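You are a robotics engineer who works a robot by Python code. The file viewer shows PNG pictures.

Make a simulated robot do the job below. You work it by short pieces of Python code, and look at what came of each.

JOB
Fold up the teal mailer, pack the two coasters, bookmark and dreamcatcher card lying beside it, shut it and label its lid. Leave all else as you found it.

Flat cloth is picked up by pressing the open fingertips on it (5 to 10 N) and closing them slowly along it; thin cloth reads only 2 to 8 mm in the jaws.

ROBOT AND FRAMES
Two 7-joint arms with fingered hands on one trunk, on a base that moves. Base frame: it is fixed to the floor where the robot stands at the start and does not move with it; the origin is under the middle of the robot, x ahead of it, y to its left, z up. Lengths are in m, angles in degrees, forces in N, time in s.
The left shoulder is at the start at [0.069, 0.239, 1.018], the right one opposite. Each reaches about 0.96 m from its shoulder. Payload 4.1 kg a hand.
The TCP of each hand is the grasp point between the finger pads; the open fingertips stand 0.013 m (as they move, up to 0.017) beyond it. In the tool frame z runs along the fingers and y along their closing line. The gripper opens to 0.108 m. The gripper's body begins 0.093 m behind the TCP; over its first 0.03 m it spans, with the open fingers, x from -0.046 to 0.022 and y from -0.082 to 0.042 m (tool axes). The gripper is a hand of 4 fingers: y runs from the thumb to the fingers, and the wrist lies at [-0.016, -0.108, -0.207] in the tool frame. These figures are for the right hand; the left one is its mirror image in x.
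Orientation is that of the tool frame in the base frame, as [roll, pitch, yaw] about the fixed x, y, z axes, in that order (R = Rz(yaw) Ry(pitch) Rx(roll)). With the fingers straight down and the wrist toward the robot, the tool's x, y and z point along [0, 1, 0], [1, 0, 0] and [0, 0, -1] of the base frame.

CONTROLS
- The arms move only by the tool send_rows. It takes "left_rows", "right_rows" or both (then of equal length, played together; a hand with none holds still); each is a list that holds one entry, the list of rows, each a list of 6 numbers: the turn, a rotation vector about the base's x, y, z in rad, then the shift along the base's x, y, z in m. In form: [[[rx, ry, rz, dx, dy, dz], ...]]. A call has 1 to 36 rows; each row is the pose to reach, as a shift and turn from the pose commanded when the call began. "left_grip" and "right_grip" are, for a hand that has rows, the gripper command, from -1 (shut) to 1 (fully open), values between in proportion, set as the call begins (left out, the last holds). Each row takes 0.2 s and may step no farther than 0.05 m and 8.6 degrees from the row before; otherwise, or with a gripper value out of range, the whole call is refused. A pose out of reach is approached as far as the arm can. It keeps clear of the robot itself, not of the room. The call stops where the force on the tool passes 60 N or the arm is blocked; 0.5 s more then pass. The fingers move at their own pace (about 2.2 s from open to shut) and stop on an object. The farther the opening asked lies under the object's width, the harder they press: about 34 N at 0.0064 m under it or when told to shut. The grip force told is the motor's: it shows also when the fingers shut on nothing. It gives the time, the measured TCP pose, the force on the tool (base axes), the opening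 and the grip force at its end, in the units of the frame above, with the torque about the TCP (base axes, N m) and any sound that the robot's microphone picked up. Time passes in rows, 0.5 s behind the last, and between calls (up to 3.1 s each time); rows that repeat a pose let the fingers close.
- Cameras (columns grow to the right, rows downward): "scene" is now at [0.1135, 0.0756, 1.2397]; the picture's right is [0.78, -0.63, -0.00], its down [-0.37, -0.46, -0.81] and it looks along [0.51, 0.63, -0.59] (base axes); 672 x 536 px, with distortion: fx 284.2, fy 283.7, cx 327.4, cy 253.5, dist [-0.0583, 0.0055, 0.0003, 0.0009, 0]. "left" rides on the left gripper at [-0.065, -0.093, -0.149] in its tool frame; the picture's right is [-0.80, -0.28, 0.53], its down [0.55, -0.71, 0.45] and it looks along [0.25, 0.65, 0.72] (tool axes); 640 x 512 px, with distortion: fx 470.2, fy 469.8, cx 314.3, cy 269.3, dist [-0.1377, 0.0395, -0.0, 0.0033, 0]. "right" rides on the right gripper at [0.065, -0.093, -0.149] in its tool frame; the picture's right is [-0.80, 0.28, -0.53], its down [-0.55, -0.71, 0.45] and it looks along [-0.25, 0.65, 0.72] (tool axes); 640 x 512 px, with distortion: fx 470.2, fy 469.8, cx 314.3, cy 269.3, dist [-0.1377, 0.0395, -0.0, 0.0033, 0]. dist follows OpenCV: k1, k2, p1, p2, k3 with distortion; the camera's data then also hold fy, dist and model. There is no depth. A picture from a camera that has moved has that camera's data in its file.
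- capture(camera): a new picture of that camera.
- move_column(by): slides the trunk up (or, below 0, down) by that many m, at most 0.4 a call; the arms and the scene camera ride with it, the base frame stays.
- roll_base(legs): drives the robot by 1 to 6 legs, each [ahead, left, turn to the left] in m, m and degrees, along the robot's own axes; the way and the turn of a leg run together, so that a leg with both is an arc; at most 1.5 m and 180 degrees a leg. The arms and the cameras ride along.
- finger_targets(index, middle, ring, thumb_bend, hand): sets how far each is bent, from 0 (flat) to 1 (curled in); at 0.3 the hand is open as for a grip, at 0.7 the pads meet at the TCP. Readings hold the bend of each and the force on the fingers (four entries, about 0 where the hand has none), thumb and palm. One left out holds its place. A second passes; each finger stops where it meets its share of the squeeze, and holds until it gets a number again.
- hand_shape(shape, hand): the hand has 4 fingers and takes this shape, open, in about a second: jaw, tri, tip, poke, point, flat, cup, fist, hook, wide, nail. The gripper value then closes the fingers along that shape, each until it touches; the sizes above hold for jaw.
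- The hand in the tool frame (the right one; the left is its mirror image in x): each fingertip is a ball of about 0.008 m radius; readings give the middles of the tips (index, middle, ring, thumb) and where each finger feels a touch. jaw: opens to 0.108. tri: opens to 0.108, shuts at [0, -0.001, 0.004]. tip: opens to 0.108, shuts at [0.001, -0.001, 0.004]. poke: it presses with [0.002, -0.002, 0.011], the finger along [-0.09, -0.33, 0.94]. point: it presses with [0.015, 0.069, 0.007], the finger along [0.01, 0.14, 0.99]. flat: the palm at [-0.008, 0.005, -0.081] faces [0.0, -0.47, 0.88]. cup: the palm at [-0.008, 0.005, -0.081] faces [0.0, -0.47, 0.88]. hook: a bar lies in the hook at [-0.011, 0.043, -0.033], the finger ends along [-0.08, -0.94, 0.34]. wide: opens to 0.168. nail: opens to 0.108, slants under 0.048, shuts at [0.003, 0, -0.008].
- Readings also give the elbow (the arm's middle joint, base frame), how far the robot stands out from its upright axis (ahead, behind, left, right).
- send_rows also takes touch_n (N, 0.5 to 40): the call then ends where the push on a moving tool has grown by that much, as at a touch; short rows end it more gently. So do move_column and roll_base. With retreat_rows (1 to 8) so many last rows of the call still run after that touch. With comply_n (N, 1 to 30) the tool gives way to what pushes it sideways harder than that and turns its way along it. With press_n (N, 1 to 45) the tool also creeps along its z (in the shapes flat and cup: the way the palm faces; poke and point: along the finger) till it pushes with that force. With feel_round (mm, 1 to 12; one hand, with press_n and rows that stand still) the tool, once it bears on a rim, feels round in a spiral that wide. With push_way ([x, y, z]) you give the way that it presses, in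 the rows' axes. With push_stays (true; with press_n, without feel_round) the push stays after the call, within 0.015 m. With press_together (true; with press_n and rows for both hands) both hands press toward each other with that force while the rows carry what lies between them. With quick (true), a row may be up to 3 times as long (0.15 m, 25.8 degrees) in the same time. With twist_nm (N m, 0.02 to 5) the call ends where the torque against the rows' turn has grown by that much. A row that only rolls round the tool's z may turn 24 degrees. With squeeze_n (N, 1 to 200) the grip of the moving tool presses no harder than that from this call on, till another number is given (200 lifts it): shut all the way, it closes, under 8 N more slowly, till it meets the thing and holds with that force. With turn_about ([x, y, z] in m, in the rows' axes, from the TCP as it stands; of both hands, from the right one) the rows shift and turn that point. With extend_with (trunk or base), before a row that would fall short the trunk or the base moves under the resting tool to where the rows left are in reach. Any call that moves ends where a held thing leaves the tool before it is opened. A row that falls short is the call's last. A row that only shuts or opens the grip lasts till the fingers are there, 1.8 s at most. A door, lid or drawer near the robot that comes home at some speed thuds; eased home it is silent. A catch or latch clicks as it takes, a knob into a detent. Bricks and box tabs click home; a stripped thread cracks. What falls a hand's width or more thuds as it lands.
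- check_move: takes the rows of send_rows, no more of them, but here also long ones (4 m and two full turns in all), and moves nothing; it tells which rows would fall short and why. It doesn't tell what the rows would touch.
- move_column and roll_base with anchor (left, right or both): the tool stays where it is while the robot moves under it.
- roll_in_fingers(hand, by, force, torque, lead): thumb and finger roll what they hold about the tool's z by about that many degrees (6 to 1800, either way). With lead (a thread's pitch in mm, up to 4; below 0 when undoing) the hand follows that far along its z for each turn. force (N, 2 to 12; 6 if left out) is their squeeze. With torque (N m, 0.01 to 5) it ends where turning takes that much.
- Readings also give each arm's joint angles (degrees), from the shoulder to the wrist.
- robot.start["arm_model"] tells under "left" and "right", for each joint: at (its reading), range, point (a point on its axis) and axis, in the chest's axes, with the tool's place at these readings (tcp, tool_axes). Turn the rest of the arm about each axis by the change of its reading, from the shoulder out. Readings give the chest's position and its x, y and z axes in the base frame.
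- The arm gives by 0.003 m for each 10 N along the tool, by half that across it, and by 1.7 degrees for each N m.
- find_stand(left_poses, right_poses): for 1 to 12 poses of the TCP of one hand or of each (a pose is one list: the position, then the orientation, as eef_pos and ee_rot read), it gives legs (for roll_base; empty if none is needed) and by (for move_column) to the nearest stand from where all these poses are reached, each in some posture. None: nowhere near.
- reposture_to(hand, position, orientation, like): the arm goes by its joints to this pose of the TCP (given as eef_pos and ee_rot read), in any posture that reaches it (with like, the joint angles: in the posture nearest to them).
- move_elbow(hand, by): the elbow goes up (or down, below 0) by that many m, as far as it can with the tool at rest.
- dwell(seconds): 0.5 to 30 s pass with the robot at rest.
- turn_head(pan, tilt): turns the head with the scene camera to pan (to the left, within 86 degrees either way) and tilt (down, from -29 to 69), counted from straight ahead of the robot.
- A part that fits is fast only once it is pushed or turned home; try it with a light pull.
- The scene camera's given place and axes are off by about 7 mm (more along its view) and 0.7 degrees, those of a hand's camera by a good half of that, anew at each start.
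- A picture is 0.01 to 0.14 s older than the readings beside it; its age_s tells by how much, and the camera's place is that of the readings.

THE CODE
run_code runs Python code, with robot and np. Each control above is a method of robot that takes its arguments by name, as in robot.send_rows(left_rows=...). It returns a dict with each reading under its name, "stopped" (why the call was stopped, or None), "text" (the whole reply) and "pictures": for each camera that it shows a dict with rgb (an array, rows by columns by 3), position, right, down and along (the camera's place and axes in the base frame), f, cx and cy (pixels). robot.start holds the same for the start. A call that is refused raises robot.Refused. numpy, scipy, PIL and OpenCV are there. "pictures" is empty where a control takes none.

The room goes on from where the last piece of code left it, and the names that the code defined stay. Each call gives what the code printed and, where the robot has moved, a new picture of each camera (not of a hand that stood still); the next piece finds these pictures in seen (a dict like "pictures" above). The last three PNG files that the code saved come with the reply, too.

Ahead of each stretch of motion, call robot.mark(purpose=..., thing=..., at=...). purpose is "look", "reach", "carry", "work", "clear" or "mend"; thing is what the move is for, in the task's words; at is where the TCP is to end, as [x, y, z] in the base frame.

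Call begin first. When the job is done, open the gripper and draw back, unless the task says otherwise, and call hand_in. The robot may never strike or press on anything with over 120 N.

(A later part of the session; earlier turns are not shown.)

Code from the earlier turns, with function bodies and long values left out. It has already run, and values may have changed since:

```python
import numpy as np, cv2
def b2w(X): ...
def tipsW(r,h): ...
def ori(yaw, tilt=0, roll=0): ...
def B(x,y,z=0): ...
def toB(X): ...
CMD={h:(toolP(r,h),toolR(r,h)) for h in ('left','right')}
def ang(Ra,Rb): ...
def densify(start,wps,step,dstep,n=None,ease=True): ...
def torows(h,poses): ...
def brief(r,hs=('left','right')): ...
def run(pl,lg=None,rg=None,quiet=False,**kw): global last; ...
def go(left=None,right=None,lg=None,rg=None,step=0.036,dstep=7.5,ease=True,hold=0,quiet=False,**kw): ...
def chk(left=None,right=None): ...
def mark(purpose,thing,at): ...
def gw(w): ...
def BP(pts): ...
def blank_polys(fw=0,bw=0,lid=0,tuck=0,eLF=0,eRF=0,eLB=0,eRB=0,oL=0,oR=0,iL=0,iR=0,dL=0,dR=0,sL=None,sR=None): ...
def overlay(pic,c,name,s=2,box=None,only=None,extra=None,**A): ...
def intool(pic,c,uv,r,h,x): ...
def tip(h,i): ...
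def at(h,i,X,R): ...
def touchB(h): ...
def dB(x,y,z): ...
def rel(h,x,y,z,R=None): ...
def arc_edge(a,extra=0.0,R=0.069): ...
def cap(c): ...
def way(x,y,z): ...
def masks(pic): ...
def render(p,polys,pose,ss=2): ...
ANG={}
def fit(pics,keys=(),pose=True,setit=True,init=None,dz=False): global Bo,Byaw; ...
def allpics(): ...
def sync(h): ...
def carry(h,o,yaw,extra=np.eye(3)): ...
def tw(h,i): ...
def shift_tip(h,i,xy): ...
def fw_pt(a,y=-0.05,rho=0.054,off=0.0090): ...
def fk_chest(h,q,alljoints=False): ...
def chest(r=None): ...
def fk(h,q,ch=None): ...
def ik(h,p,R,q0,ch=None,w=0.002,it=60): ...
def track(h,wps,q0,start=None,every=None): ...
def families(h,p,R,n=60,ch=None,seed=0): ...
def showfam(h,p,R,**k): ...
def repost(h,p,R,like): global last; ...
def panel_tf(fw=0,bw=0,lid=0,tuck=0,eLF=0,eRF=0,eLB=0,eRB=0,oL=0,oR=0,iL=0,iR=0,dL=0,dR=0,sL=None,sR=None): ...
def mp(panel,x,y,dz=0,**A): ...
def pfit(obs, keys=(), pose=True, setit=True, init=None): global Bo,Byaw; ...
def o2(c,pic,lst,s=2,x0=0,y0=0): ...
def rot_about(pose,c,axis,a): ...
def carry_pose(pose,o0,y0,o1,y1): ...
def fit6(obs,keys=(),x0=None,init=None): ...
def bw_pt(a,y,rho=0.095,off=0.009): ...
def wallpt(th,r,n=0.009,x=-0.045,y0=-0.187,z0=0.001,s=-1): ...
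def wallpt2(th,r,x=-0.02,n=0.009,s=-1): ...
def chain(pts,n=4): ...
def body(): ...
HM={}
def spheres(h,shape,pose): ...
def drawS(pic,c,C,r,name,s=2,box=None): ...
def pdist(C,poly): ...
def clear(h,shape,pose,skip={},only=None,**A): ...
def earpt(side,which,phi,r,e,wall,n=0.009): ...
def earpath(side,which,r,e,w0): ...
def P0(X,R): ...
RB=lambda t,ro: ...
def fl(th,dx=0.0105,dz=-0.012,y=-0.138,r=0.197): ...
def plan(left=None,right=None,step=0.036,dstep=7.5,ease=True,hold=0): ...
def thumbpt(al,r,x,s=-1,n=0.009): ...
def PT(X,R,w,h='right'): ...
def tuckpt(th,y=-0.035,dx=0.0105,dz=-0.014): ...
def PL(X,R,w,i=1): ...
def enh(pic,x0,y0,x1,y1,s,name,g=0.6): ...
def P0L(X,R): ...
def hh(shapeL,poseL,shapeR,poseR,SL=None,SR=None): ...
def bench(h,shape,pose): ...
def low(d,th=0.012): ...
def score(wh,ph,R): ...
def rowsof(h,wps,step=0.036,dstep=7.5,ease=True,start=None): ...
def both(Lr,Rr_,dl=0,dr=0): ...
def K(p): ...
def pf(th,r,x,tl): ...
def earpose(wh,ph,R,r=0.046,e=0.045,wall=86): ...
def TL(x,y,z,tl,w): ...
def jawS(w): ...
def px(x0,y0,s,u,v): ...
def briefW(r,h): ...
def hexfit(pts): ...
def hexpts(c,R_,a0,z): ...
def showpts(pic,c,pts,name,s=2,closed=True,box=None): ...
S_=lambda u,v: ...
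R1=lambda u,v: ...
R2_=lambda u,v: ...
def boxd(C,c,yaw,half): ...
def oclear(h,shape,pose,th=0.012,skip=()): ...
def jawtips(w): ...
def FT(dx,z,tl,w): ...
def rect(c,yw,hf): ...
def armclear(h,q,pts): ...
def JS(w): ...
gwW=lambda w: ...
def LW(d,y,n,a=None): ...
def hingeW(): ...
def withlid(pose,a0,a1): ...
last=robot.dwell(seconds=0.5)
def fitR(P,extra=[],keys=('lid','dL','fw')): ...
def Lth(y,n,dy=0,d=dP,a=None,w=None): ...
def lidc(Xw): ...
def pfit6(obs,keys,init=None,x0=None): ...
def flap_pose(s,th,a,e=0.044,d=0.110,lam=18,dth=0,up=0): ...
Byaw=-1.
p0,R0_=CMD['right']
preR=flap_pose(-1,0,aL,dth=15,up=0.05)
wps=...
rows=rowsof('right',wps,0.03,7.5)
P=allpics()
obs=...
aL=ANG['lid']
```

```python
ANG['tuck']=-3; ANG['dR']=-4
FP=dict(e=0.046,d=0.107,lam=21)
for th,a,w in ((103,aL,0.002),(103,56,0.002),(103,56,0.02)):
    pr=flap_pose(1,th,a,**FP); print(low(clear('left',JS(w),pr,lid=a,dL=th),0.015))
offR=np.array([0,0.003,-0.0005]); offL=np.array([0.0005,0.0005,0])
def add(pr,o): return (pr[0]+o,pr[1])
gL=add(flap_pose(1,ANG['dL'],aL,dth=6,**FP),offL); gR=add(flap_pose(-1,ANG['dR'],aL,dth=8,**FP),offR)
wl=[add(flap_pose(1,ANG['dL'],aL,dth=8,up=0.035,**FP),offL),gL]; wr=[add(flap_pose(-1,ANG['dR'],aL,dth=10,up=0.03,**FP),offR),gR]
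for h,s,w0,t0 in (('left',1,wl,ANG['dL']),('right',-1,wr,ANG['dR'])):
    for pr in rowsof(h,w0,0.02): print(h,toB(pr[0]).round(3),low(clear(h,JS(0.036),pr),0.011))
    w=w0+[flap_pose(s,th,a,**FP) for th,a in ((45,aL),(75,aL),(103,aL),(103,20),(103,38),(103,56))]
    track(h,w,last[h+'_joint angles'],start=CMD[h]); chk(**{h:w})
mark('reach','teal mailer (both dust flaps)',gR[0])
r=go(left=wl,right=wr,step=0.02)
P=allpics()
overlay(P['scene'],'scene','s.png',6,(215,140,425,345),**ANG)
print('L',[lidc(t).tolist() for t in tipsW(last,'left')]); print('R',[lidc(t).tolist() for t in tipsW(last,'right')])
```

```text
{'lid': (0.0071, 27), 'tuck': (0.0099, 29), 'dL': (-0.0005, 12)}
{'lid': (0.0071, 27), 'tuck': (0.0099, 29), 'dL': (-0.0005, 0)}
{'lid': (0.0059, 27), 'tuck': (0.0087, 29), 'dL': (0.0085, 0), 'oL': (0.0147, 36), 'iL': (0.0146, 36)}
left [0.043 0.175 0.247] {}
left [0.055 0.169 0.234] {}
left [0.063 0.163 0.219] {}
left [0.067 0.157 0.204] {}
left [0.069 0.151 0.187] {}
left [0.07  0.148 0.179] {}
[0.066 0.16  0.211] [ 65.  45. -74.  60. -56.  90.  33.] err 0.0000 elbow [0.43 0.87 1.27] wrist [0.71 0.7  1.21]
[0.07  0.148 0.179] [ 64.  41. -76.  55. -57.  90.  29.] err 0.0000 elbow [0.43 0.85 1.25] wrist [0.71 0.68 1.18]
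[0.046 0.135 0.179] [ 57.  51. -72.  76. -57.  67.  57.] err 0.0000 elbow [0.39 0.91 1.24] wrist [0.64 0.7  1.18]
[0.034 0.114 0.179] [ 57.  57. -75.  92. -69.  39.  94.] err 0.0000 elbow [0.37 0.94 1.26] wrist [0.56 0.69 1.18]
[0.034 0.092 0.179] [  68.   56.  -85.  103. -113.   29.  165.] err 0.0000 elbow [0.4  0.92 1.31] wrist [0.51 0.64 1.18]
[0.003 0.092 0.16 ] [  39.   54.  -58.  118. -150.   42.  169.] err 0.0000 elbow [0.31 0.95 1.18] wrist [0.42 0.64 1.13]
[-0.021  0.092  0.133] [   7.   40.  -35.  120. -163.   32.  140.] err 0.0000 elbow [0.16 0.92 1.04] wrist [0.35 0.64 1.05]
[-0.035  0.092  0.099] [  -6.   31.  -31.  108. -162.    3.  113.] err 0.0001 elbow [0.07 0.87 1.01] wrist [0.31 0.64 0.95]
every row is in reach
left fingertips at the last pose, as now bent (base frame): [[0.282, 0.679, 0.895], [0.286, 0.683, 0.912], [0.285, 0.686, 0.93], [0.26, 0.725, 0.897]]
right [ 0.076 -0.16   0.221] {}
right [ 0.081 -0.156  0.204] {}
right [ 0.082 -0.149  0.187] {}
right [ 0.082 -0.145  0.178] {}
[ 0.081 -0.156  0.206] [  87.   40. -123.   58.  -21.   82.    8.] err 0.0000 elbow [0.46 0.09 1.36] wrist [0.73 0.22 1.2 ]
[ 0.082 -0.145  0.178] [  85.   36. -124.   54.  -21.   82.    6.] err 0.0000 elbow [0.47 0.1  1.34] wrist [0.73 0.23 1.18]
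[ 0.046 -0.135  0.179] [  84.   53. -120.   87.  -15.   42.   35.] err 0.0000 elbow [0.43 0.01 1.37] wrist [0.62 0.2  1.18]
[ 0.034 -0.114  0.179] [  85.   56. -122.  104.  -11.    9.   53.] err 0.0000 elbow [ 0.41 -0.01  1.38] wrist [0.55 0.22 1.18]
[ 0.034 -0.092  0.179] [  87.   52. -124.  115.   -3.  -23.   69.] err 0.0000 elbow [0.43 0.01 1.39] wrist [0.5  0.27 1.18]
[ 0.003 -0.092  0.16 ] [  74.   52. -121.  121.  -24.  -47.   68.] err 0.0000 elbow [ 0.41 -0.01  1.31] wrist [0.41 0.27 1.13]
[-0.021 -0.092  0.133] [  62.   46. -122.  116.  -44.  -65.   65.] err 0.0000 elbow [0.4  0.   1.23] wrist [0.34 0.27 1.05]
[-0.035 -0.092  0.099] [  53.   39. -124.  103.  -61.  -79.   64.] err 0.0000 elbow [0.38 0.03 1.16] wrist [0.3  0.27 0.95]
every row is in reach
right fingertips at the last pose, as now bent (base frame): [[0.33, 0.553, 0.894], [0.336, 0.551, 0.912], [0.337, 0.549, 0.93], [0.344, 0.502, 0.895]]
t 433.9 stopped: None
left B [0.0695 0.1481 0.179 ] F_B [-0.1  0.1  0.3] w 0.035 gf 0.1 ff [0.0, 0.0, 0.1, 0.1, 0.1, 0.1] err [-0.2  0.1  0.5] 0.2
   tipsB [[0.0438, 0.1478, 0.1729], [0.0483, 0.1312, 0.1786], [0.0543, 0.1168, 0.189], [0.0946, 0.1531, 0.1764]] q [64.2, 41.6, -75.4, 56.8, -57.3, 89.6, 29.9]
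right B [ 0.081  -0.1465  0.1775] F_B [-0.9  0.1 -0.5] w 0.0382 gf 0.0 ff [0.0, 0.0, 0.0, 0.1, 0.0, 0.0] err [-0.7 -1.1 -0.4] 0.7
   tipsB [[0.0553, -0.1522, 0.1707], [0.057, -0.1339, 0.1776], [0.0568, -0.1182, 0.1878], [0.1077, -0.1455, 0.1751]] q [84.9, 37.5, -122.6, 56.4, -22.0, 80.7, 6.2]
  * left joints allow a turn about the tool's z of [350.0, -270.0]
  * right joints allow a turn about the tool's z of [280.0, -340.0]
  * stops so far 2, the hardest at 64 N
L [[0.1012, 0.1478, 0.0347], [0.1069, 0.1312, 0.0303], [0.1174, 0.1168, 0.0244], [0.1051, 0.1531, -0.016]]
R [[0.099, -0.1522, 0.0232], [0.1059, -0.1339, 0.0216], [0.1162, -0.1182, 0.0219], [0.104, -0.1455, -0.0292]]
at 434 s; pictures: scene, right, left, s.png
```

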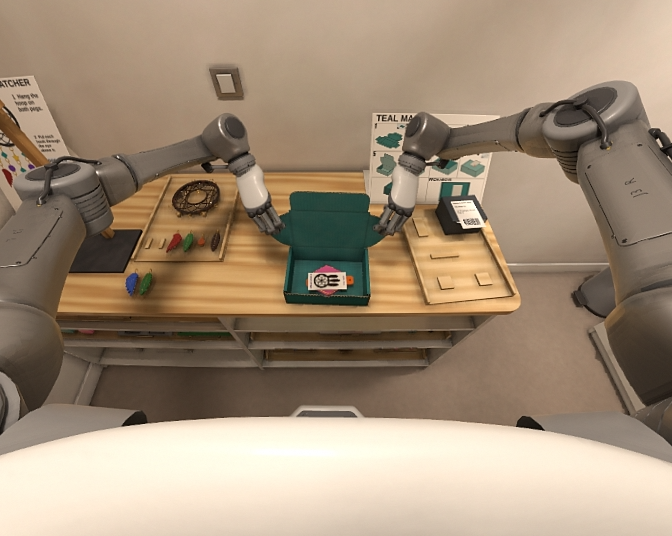

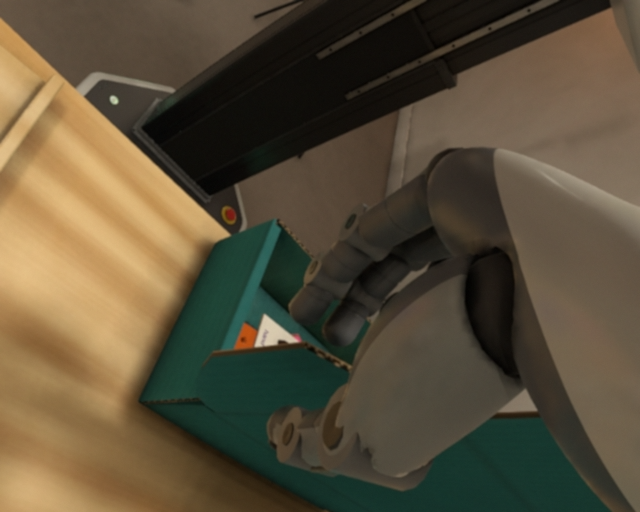

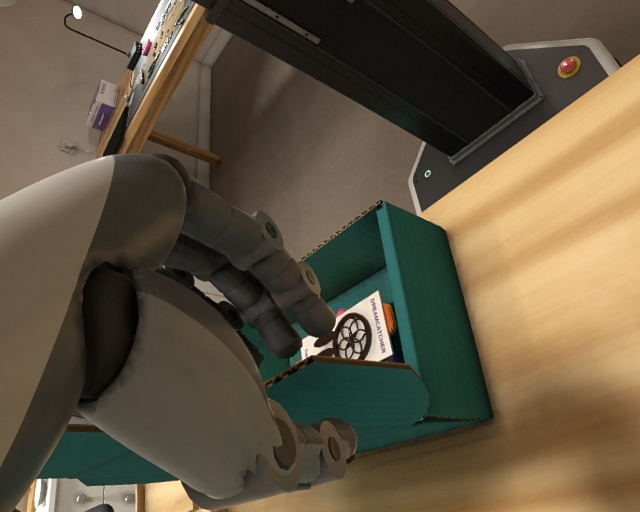

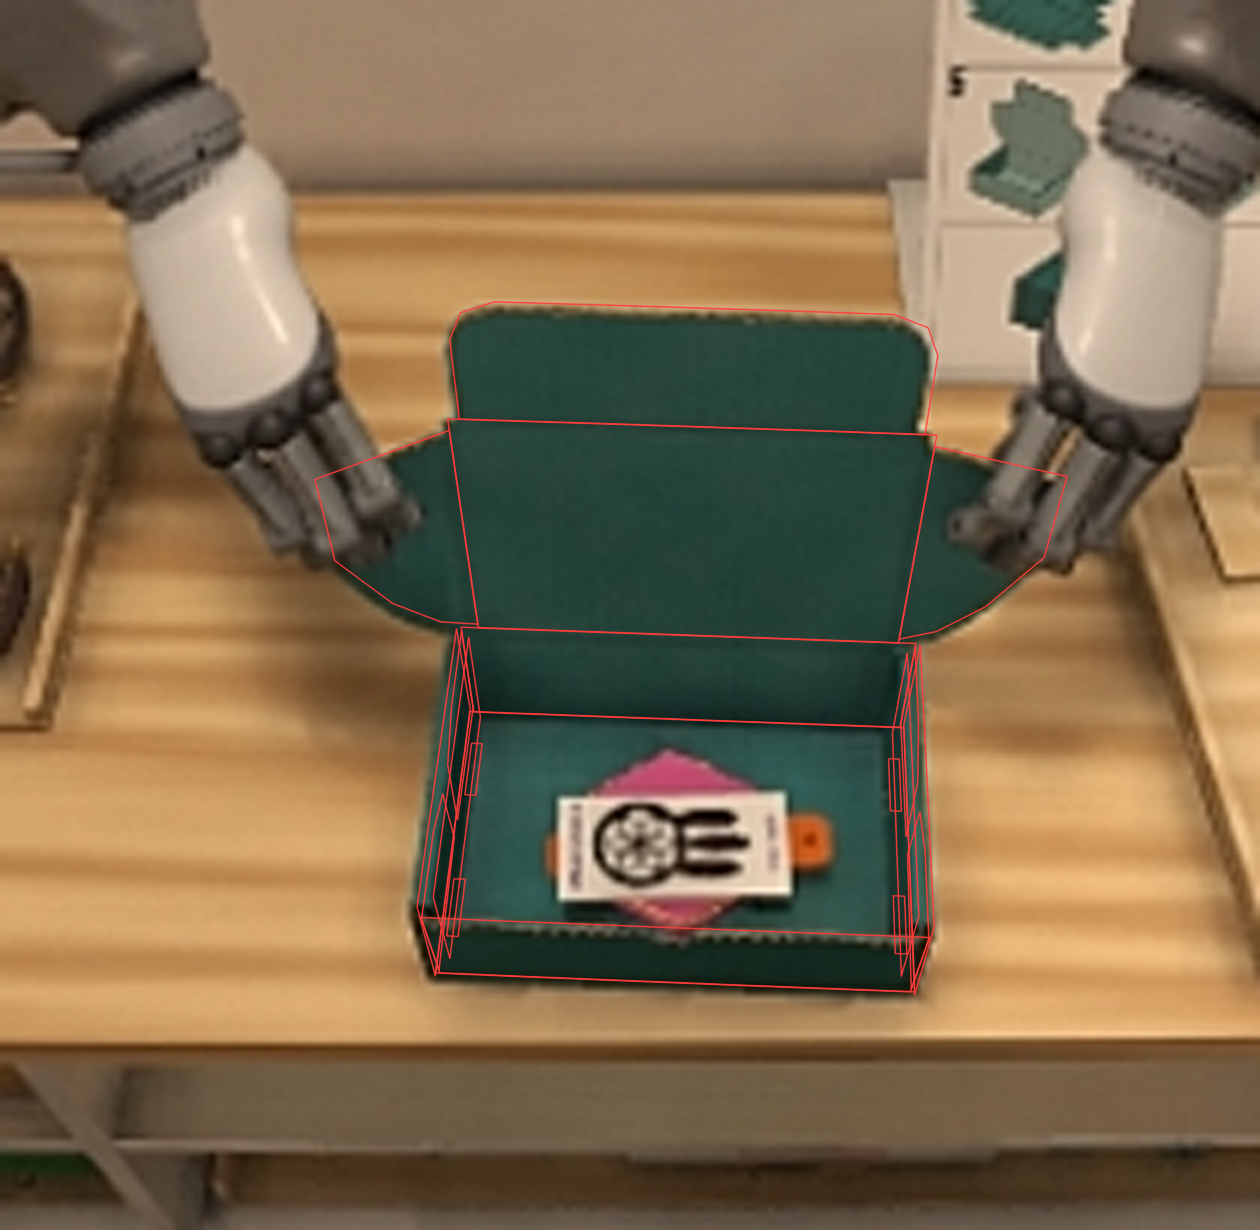

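```python
last=robot.move_elbow(hand='left',by=0.09); brief(last,('left',)); print(b2w(last['left_elbow']),b2w(last['right_elbow']))
w=[flap_pose(1,th,a,**FP) for th,a in ((45,aL),(75,aL),(103,aL),(103,20),(103,38),(103,56))]
track('left',w,last['left_joint angles'],start=CMD['left'])
r=run({'left':[CMD['left']]*5,'right':[CMD['right']]*5},lg=-1,rg=-1,squeeze_n=22)
print(touchB('left'),touchB('right'))
```

```text
t 435.3 stopped: None
left B [0.0702 0.1455 0.1788] F_B [ 0.2 -0.4  0.1] w 0.035 gf 0.0 ff [0.0, 0.0, 0.0, 0.0, 0.0, 0.1] err [ 0.4 -2.5  0.3] 0.2
   tipsB [[0.0445, 0.1452, 0.1727], [0.0491, 0.1286, 0.1783], [0.055, 0.1141, 0.1888], [0.0953, 0.1504, 0.1762]] q [80.7, 43.1, -113.2, 61.6, -27.0, 75.6, 17.6]
  * stops so far 2, the hardest at 64 N
[0.4492 0.8338 1.3368] [0.4631 0.0931 1.3439]
[0.046 0.135 0.179] [  79.   53. -112.   82.  -24.   49.   38.] err 0.0000 elbow [0.42 0.89 1.35] wrist [0.64 0.7  1.18]
[0.034 0.114 0.179] [  81.   58. -115.   99.  -24.   17.   61.] err 0.0000 elbow [0.41 0.91 1.37] wrist [0.56 0.69 1.18]
[0.034 0.092 0.179] [  90.   52. -128.  111.  -16.  -16.   81.] err 0.0000 elbow [0.43 0.88 1.4 ] wrist [0.51 0.64 1.18]
[0.003 0.092 0.16 ] [  79.   52. -127.  118.  -32.  -42.   77.] err 0.0000 elbow [0.42 0.89 1.34] wrist [0.42 0.64 1.13]
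[-0.021  0.092  0.133] [  67.   47. -128.  115.  -48.  -63.   72.] err 0.0000 elbow [0.41 0.89 1.26] wrist [0.35 0.64 1.05]
[-0.035  0.092  0.099] [  56.   40. -128.  101.  -63.  -79.   69.] err 0.0000 elbow [0.39 0.87 1.18] wrist [0.31 0.64 0.95]
t 438.4 stopped: None
left B [0.0702 0.1454 0.1788] F_B [-0.  -2.6 -0.5] w 0.0001 gf 22.0 ff [9.5, 7.1, 2.2, 0.0, 17.7, 0.1] err [ 0.4 -2.6  0.3] 0.2
   tipsB [[0.0654, 0.1486, 0.1736], [0.0714, 0.1337, 0.1789], [0.0767, 0.1203, 0.1882], [0.0797, 0.1478, 0.1758]] q [80.7, 43.0, -113.1, 61.6, -27.2, 75.7, 17.6]
right B [ 0.0812 -0.1465  0.1765] F_B [-0.2  1.1  0.8] w 0.0002 gf 21.8 ff [12.1, 5.3, 1.8, 0.1, 18.6, 0.1] err [-0.5 -1.1 -1.4] 0.4
   tipsB [[0.0773, -0.1482, 0.1716], [0.0782, -0.1361, 0.1765], [0.0799, -0.121, 0.1859], [0.0908, -0.1463, 0.1729]] q [84.7, 37.4, -122.6, 56.3, -22.1, 80.7, 6.1]
  * left_mean force [0.06, -0.79, 0.04]
  * left_touch [[-0.0059, -0.0011, 0.0044], [0.0109, -0.0015, 0.0045], [0.0268, -0.0032, -0.0009], [-0.001, -0.0045, 0.0018]]
  * right_mean force [-0.14, 0.76, 0.1]
  * right_touch [[0.0052, -0.0008, 0.0034], [-0.0101, -0.0024, 0.0036], [-0.0267, -0.0026, -0.0002], [0.0014, -0.0035, 0.0024]]
  * left joints allow a turn about the tool's z of [190.0, -270.0]
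  * right joints allow a turn about the tool's z of [280.0, -340.0]
  * stops so far 2, the hardest at 64 N
[[0.07, 0.1495, 0.1726], [0.0752, 0.1346, 0.1785], [0.0808, 0.1229, 0.1892], [0.0743, 0.1471, 0.1767]] [[0.0817, -0.1502, 0.1714], [0.0844, -0.136, 0.1768], [0.0856, -0.1219, 0.1863], [0.0847, -0.1472, 0.1737]]
at 438 s; pictures: scene, right, left
```

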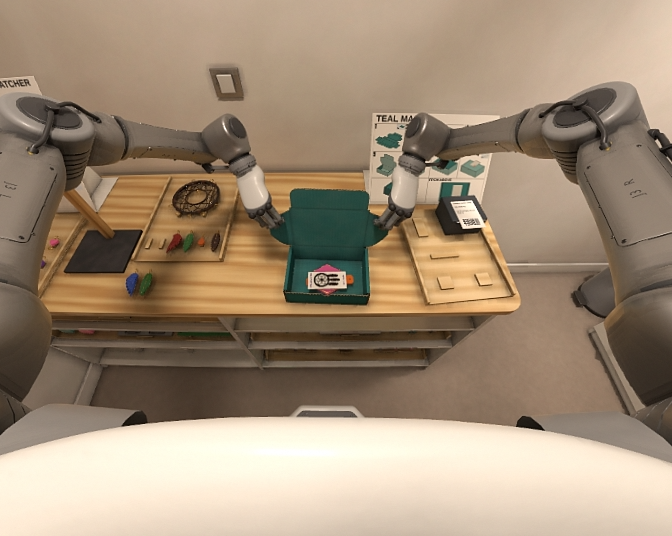

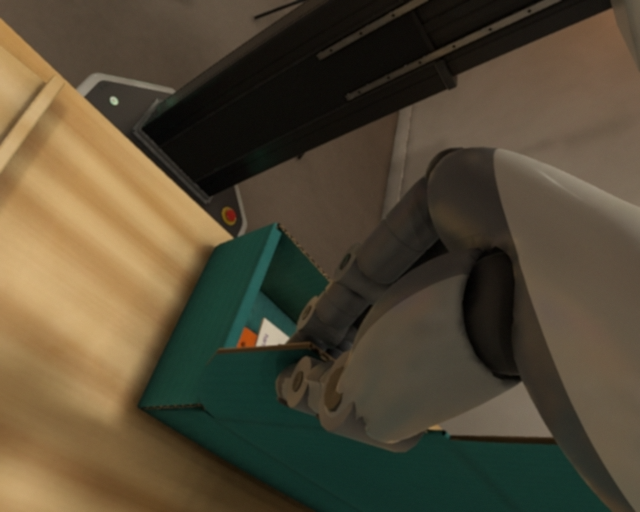

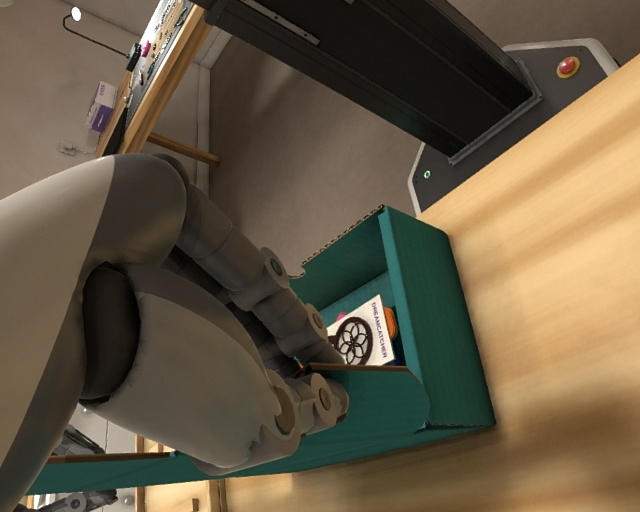

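```python
offL=np.array([0.0,0.002,0]); offR=np.array([0,0.003,0.0])
N=16; u=np.r_[0.5,np.ones(N-2),0.5].cumsum(); u/=u[-1]
tL0,tR0=ANG['dL'],ANG['dR']
Lr=[add(flap_pose(1,tL0+(103-tL0)*t,aL,dth=6*max(0,1-3*t),**FP),offL) for t in u]
Rr=[add(flap_pose(-1,tR0+(103-tR0)*t,aL,dth=8*max(0,1-3*t),**FP),offR) for t in u]
mark('work','teal mailer (both dust flaps)',Rr[-1][0])
r=run({'left':Lr,'right':Rr})
print(touchB('left'),touchB('right'))
P=allpics()
A=dict(ANG);A.update(dL=101,dR=101)
overlay(P['scene'],'scene','s.png',6,(235,140,425,325),**A)
overlay(P['right'],'right','r.png',2,None,**A)
overlay(P['left'],'left','l.png',2,None,**A)
```

```text
t 442.1 stopped: None
left B [0.0346 0.0942 0.18  ] F_B [-0.  -2.6  0.2] w 0.0001 gf 22.4 ff [7.1, 8.7, 4.8, 0.1, 18.2, 0.0] err [0.9 0.  1.1] 0.7
   tipsB [[0.0296, 0.09, 0.1743], [0.0458, 0.0933, 0.1789], [0.0612, 0.0959, 0.1901], [0.0326, 0.1054, 0.1772]] q [91.3, 52.5, -129.0, 112.2, -14.2, -16.1, 79.8]
right B [ 0.0314 -0.0919  0.1792] F_B [-0.2  1.8  0.7] w 0.0002 gf 21.8 ff [8.9, 7.0, 5.6, 0.0, 19.5, 0.0] err [-2.4 -2.7  0.3] 0.4
   tipsB [[0.0236, -0.0881, 0.1724], [0.0425, -0.0889, 0.1783], [0.0586, -0.0907, 0.1883], [0.0292, -0.1023, 0.1766]] q [87.9, 52.6, -124.5, 116.4, -2.8, -23.6, 69.3]
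  * left_touch [[-0.0067, -0.002, 0.0043], [0.0101, -0.0016, 0.0054], [0.0281, -0.001, 0.0007], [-0.0017, -0.0052, 0.0024]]
  * right_touch [[0.0101, -0.0025, 0.003], [-0.0095, -0.0015, 0.0042], [-0.0281, 0.0016, 0.001], [0.0009, -0.0051, 0.0031]]
  * left joints allow a turn about the tool's z of [300.0, -130.0]
  * right joints allow a turn about the tool's z of [110.0, -220.0]
  * stops so far 2, the hardest at 64 N
[[0.0295, 0.0952, 0.1737], [0.0454, 0.0982, 0.1785], [0.0604, 0.1008, 0.1891], [0.0328, 0.0991, 0.1772]] [[0.0227, -0.0926, 0.1729], [0.0412, -0.0957, 0.1786], [0.0578, -0.0962, 0.1881], [0.0305, -0.097, 0.176]]
at 442 s; pictures: scene, right, left, s.png, r.png, l.png
```

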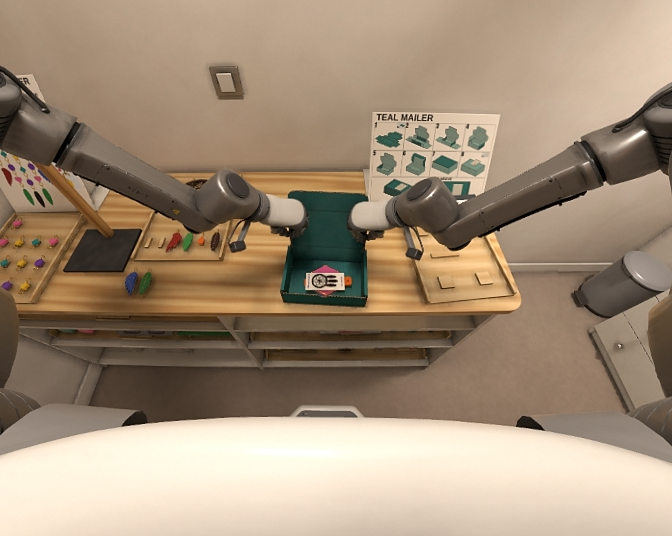

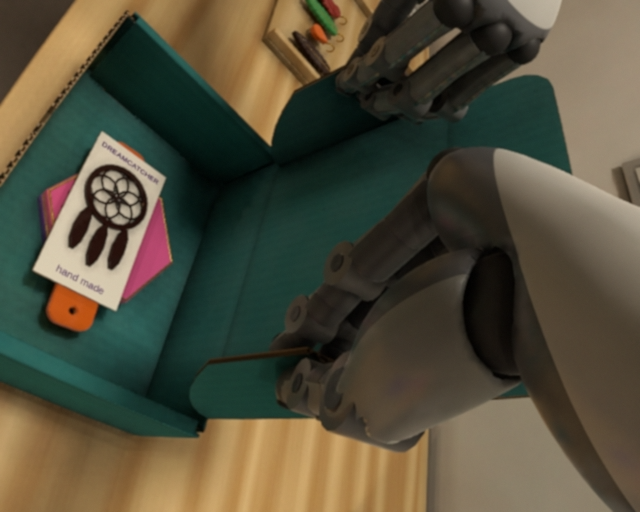

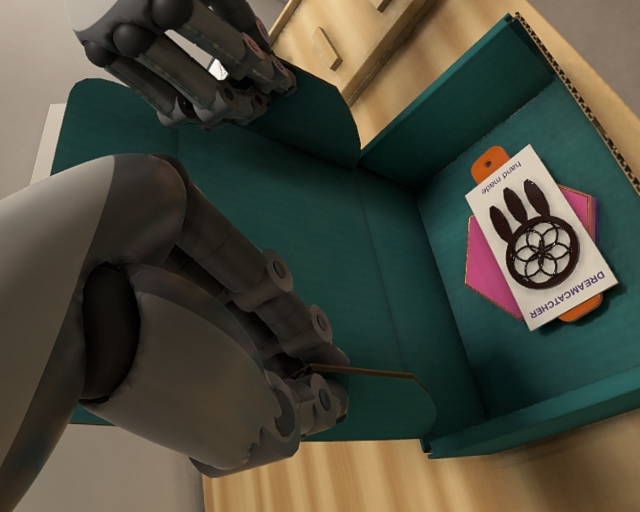

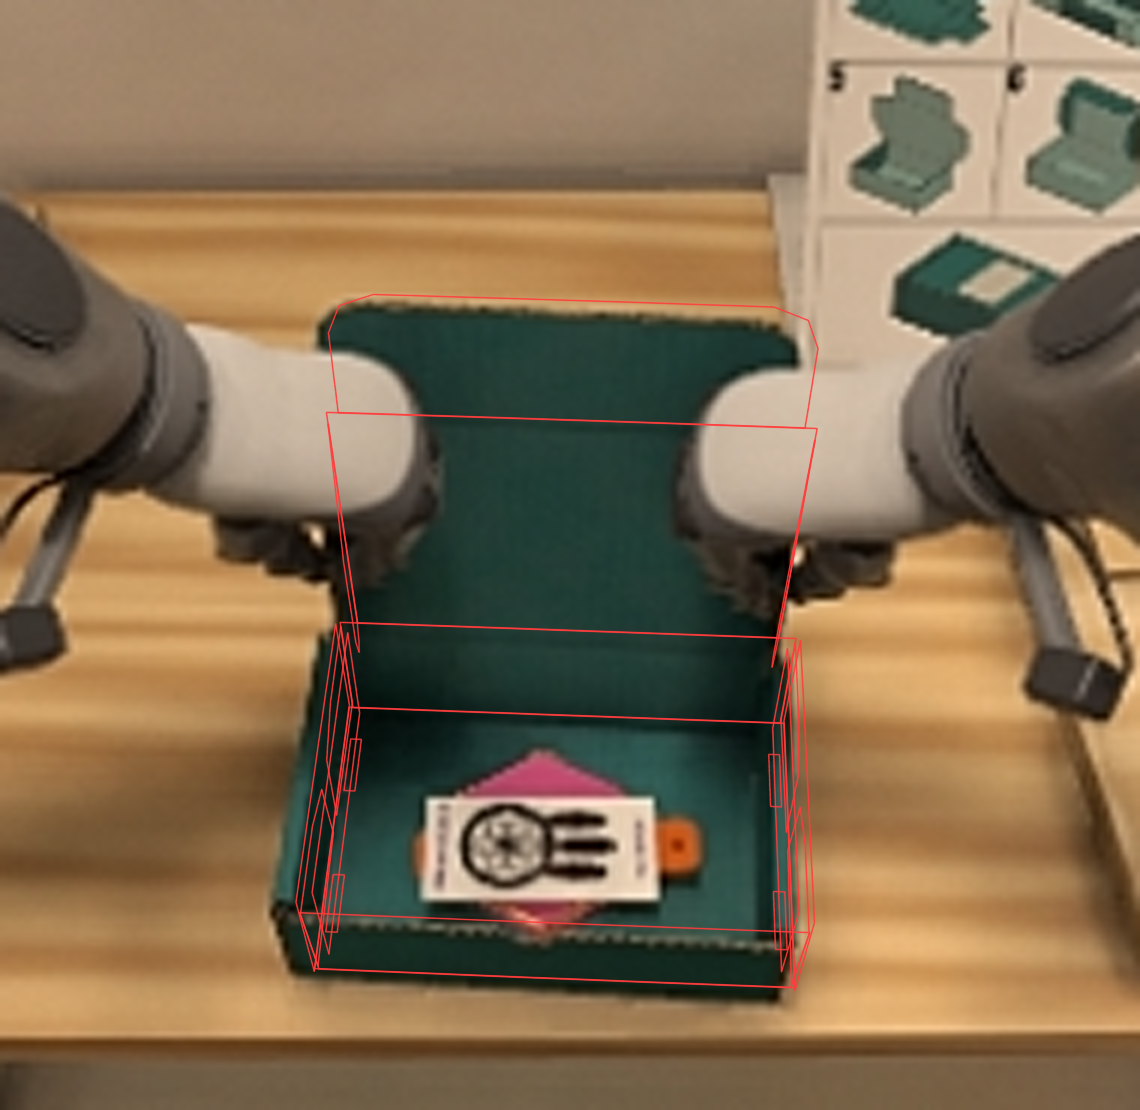

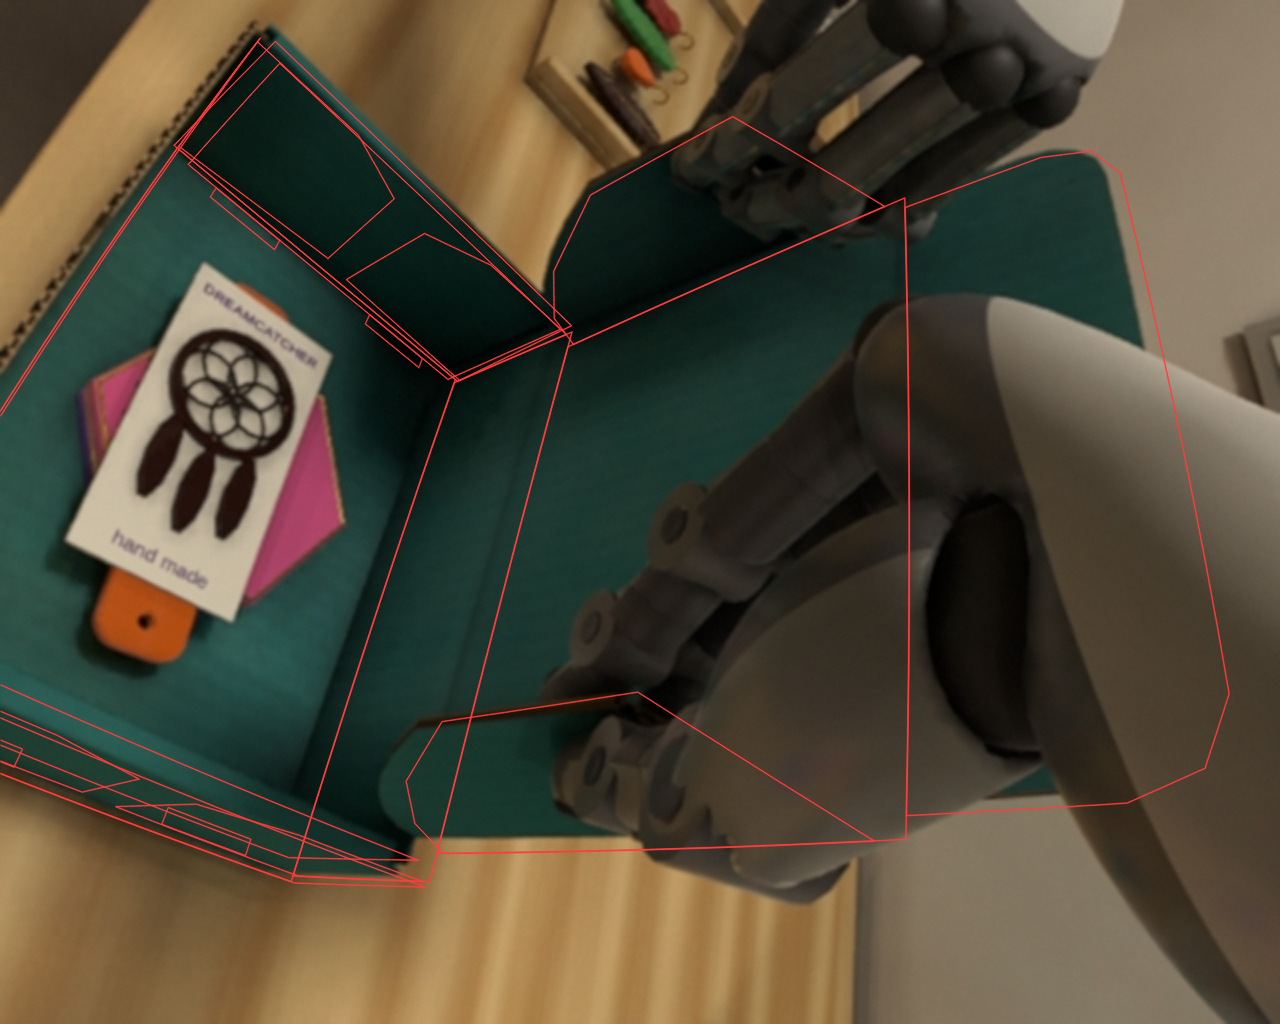

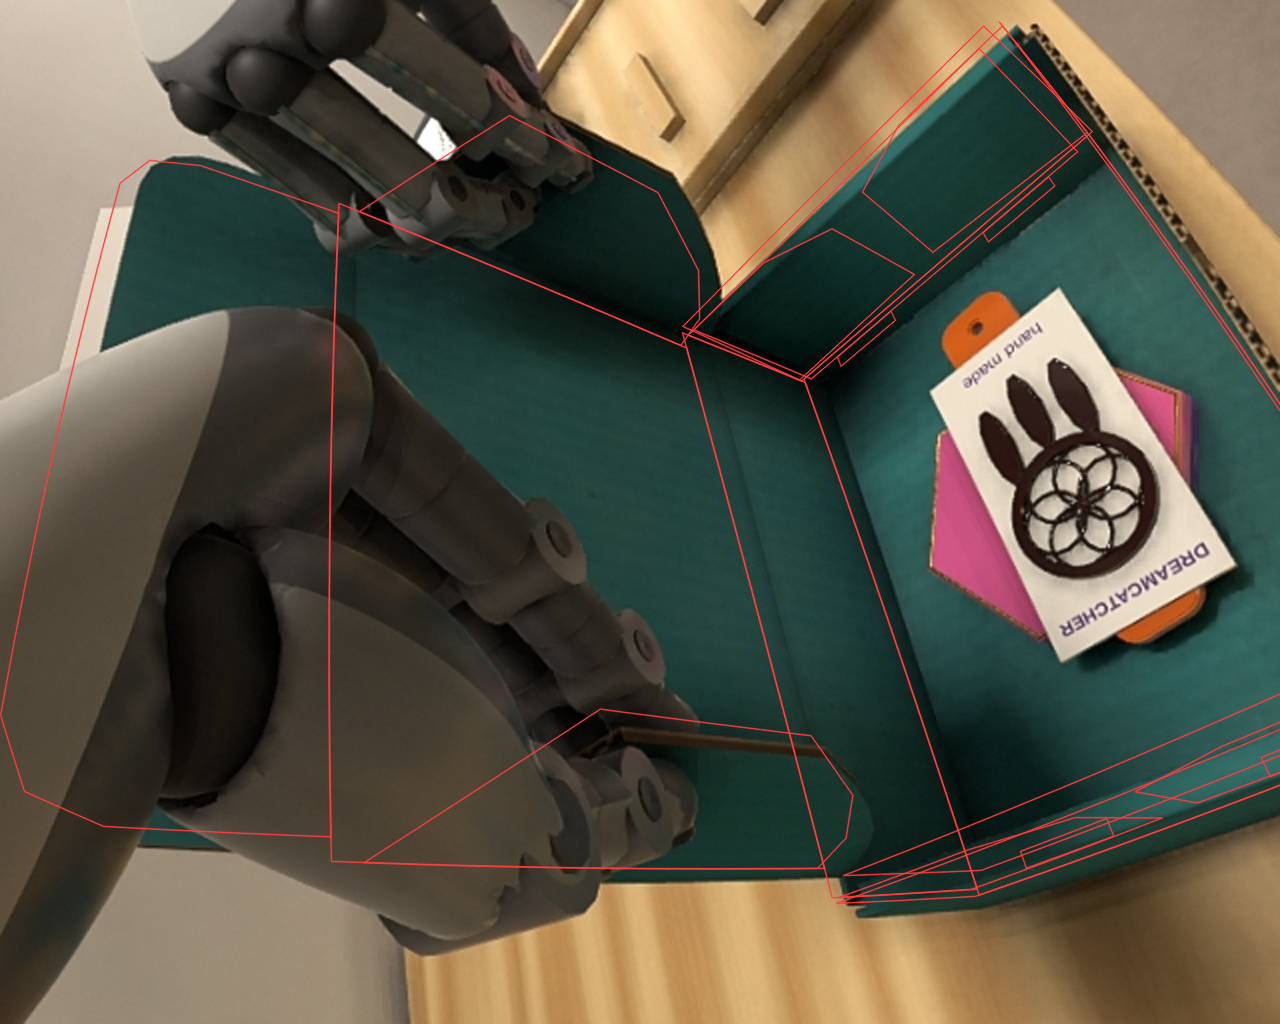

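```python
obs=o2('scene',P['scene'],[('base',(-0.0755,0.114,-0.001),(292,972)),('base',(-0.0755,-0.114,-0.001),(780,1000)),('fw',(-0.1435,-0.111),(790,947)),('fw',(-0.1435,0.111),(273,912))],6,235,140)
obs+=o2('right',P['right'],[('fw',(-0.1435,0.111),(256,25)),('lid',(0.1445,0.1025),(552,333)),('lid',(0.1445,-0.1025),(412,840)),('dR',(0.208,-0.1625),(420,722)),('dL',(0.208,0.1625),(588,183)),('base',(-0.0735,0.1045,0.001),(180,150)),('lid',((0.29,-0.05),(0.29,0.1)),(897,270)),('lid',((0.15,-0.1025),(0.28,-0.1025)),(600,836)),('lid',((0.1445,-0.1),(0.1445,0.1)),(480,600))])
obs+=o2('left',P['left'],[('fw',(-0.1435,-0.111),(1033,28)),('lid',(0.1445,-0.1025),(715,338)),('lid',(0.1445,0.1025),(842,877)),('dL',(0.208,0.1625),(825,750)),('dR',(0.208,-0.1625),(672,173)),('base',(-0.0735,-0.1045,0.001),(1108,162)),('lid',((0.29,-0.1),(0.29,0.05)),(357,290)),('lid',((0.15,0.1025),(0.28,0.1025)),(650,881)),('lid',((0.1445,-0.1),(0.1445,0.1)),(775,600))])
o6,R6,a6=pfit6(obs,('lid','dL','dR','bw'),init=dict(dL=100,dR=100))
pfit(obs,keys=('lid','dL','dR','bw'),init=dict(dL=100,dR=100))
overlay(P['right'],'right','r.png',2,None,**ANG)
overlay(P['left'],'left','l.png',2,None,**ANG)
print('L',[lidc(t).tolist() for t in tipsW(last,'left')]); print('R',[lidc(t).tolist() for t in tipsW(last,'right')]); print(toB(hingeW()))
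```

```text
o [0.5473 0.4577 0.797 ] roll,pitch,yaw [ 0.6 -0.1] -2.8 {'lid': np.float64(-4.6), 'dL': np.float64(101.1), 'dR': np.float64(94.6), 'bw': np.float64(91.3)} res [-1.4  0.1 -0.6  0.1  0.5 -0.  -0.7 -0.4 -0.3 -2.8  0.6 -1.3  0.3 -1.8 -2.1  1.2 -1.7 -1.   1.6  1.5  1.6 -0.3  1.7  0.4  0.5 -0.1  0.3 -1.9  0.6  0.3  0.7
 -1.  -1.2 -1.  -1.1  1.2  0.2 -1.8  2.2 -0.   0.9 -0.2 -0.4 -0.5 -0.1  0.3  0.   0.2  1.9  2.7 -2.3  2.1  0.7 -0.4]
pfit [ 0.5468  0.4574 -3.0615] {'lid': (-4.2, 0.8), 'dL': (102.6, 0.9), 'dR': (94.4, 0.9), 'bw': (92.0, 0.5)} res [-1.2 -0.5 -0.6 -0.3 -0.1 -0.1 -0.7 -1.2 -0.2 -2.2 -0.1 -1.1  2.5 -2.  -2.2  2.6 -2.2 -0.5  2.4  0.3  1.9  1.2  2.   1.6  1.2  0.3  1.3 -0.4  0.4  0.3  1.5
 -2.7 -0.3 -4.  -0.7  0.6 -2.6 -2.6  1.2 -0.3  0.2 -0.3 -1.1  0.  -0.9 -1.7  0.3 -1.7 -1.1  3.2 -2.9  4.1  0.4  0.5]
L [[0.1011, 0.0851, 0.0457], [0.1063, 0.0888, 0.0297], [0.1181, 0.0918, 0.0149], [0.1041, 0.1007, 0.0432]]
R [[0.0992, -0.093, 0.0476], [0.1058, -0.0934, 0.0289], [0.1164, -0.0948, 0.0131], [0.1036, -0.1071, 0.0418]]
[0.0721 0.     0.0715]
at 442 s; pictures: r.png, l.png
```

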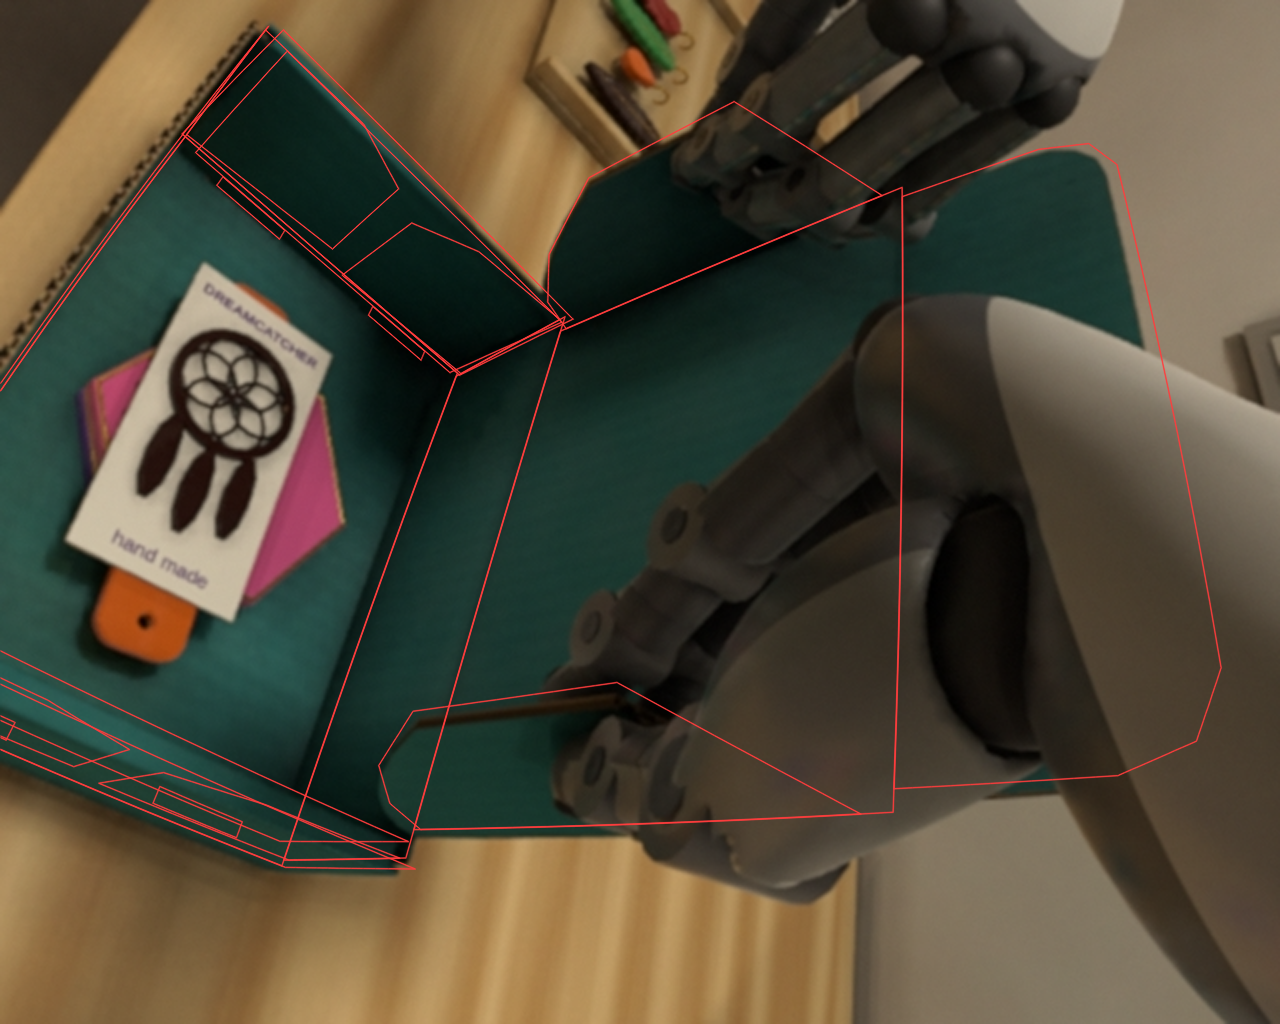

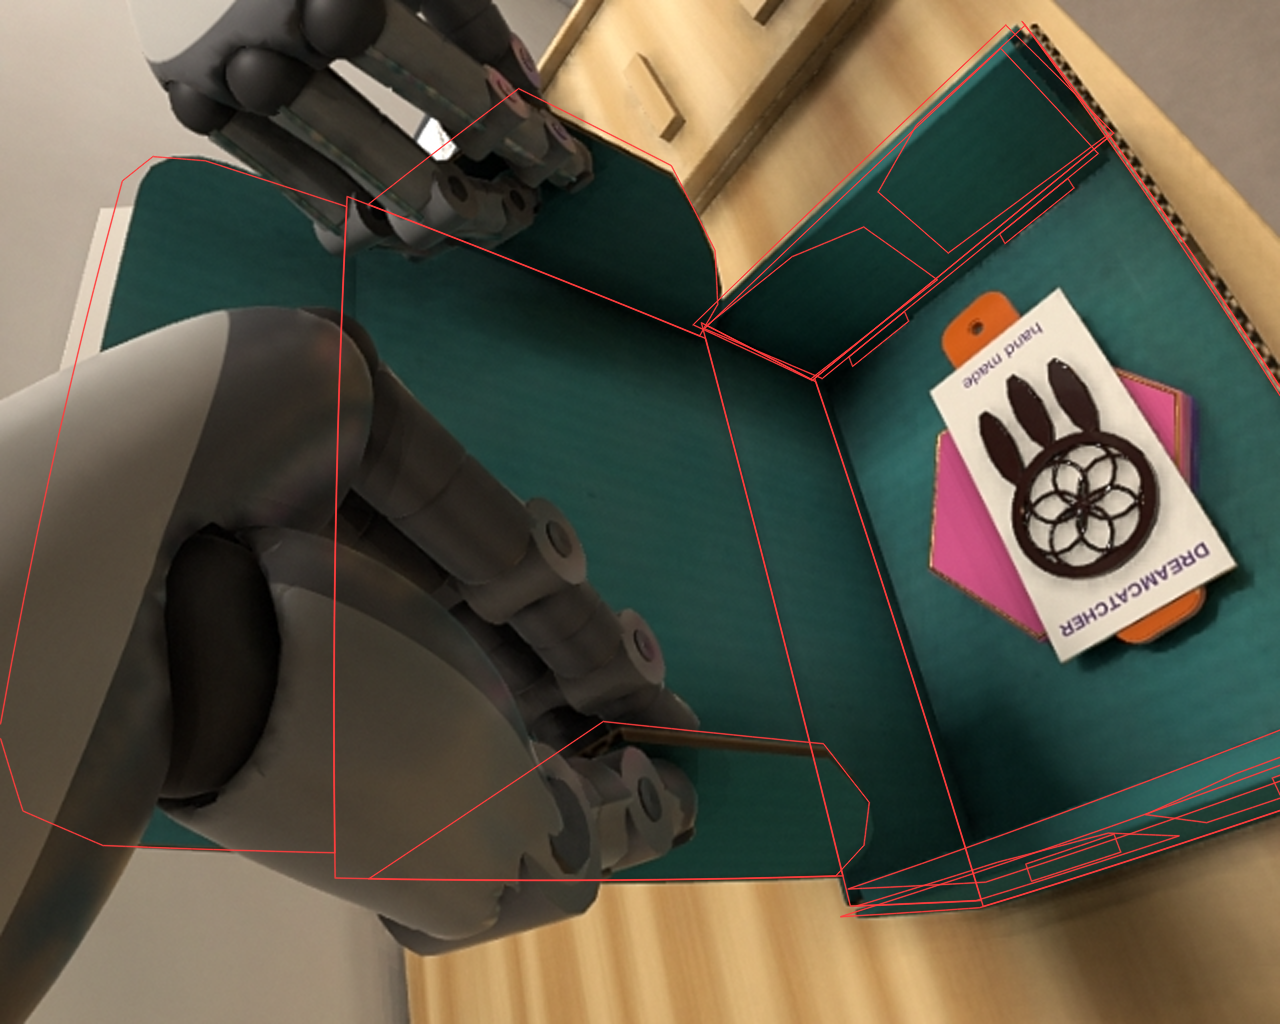

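```python
ANG['lid']+=ANG['bw']-91; ANG['bw']=91
Hh=B(0.0732,0,0.0712); ax=dB(0,-1,0)
sL,sR=CMD['left'],CMD['right']; a_start=ANG['lid']
def lowered(s,da,o): 
    p,R=rot_about(s,Hh,ax,da); return (p+o,R)
N=8; u=np.r_[0.5,np.ones(N-2),0.5].cumsum(); u/=u[-1]
Lr=[lowered(sL,42*t,dB(0,-0.0005,0.0005)*min(1,3*t)) for t in u]
Rr=[lowered(sR,42*t,dB(0,0.003,0.0005)*min(1,3*t)) for t in u]
mark('work','teal mailer (lid)',lowered(sR,58,0)[0])
r=run({'left':Lr,'right':Rr})
print(touchB('left'),touchB('right'))
P=allpics()
ANG['lid']=a_start+42
overlay(P['scene'],'scene','s.png',6,(235,160,425,335),**ANG)
overlay(P['right'],'right','r.png',2,None,**ANG)
overlay(P['left'],'left','l.png',2,None,**ANG)
```

```text
t 444.5 stopped: None
left B [-0.0285  0.0877  0.1273] F_B [-1.7 -0.6  2.9] w 0.0001 gf 21.7 ff [7.3, 8.6, 3.5, 0.0, 18.6, 0.0] err [-0.8 -1.2  1.6] 0.7
   tipsB [[-0.0289, 0.0832, 0.118], [-0.0195, 0.0867, 0.1335], [-0.0153, 0.0904, 0.1519], [-0.0298, 0.0979, 0.1238]] q [60.3, 48.0, -123.4, 112.7, -55.0, -65.1, 67.3]
right B [-0.027  -0.0925  0.1272] F_B [ 1.7  0.9 -0.3] w 0.0002 gf 22.0 ff [9.9, 6.4, 4.3, 0.0, 20.1, 0.1] err [-2.5 -1.5 -1.3] 0.5
   tipsB [[-0.0275, -0.0873, 0.1173], [-0.0191, -0.0905, 0.1337], [-0.015, -0.0914, 0.1511], [-0.026, -0.1028, 0.1231]] q [60.7, 42.5, -124.4, 114.6, -47.3, -73.8, 62.2]
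  * left_touch [[-0.0091, -0.0017, 0.0032], [0.0097, -0.0017, 0.0037], [0.0276, -0.0013, 0.0009], [-0.0004, -0.004, 0.0019]]
  * right_touch [[0.0087, -0.0023, 0.0035], [-0.0089, -0.0008, 0.0039], [-0.028, 0.0002, 0.0], [0.0008, -0.005, 0.0018]]
  * left joints allow a turn about the tool's z of [210.0, -190.0]
  * right joints allow a turn about the tool's z of [180.0, -140.0]
  * stops so far 2, the hardest at 64 N
[[-0.03, 0.0876, 0.1176], [-0.0212, 0.0918, 0.1337], [-0.0156, 0.0951, 0.1506], [-0.0277, 0.0917, 0.1254]] [[-0.0282, -0.0934, 0.1177], [-0.0197, -0.0952, 0.1331], [-0.0145, -0.0975, 0.1517], [-0.0266, -0.0973, 0.125]]
at 444 s; pictures: scene, right, left, s.png, r.png, l.png
```

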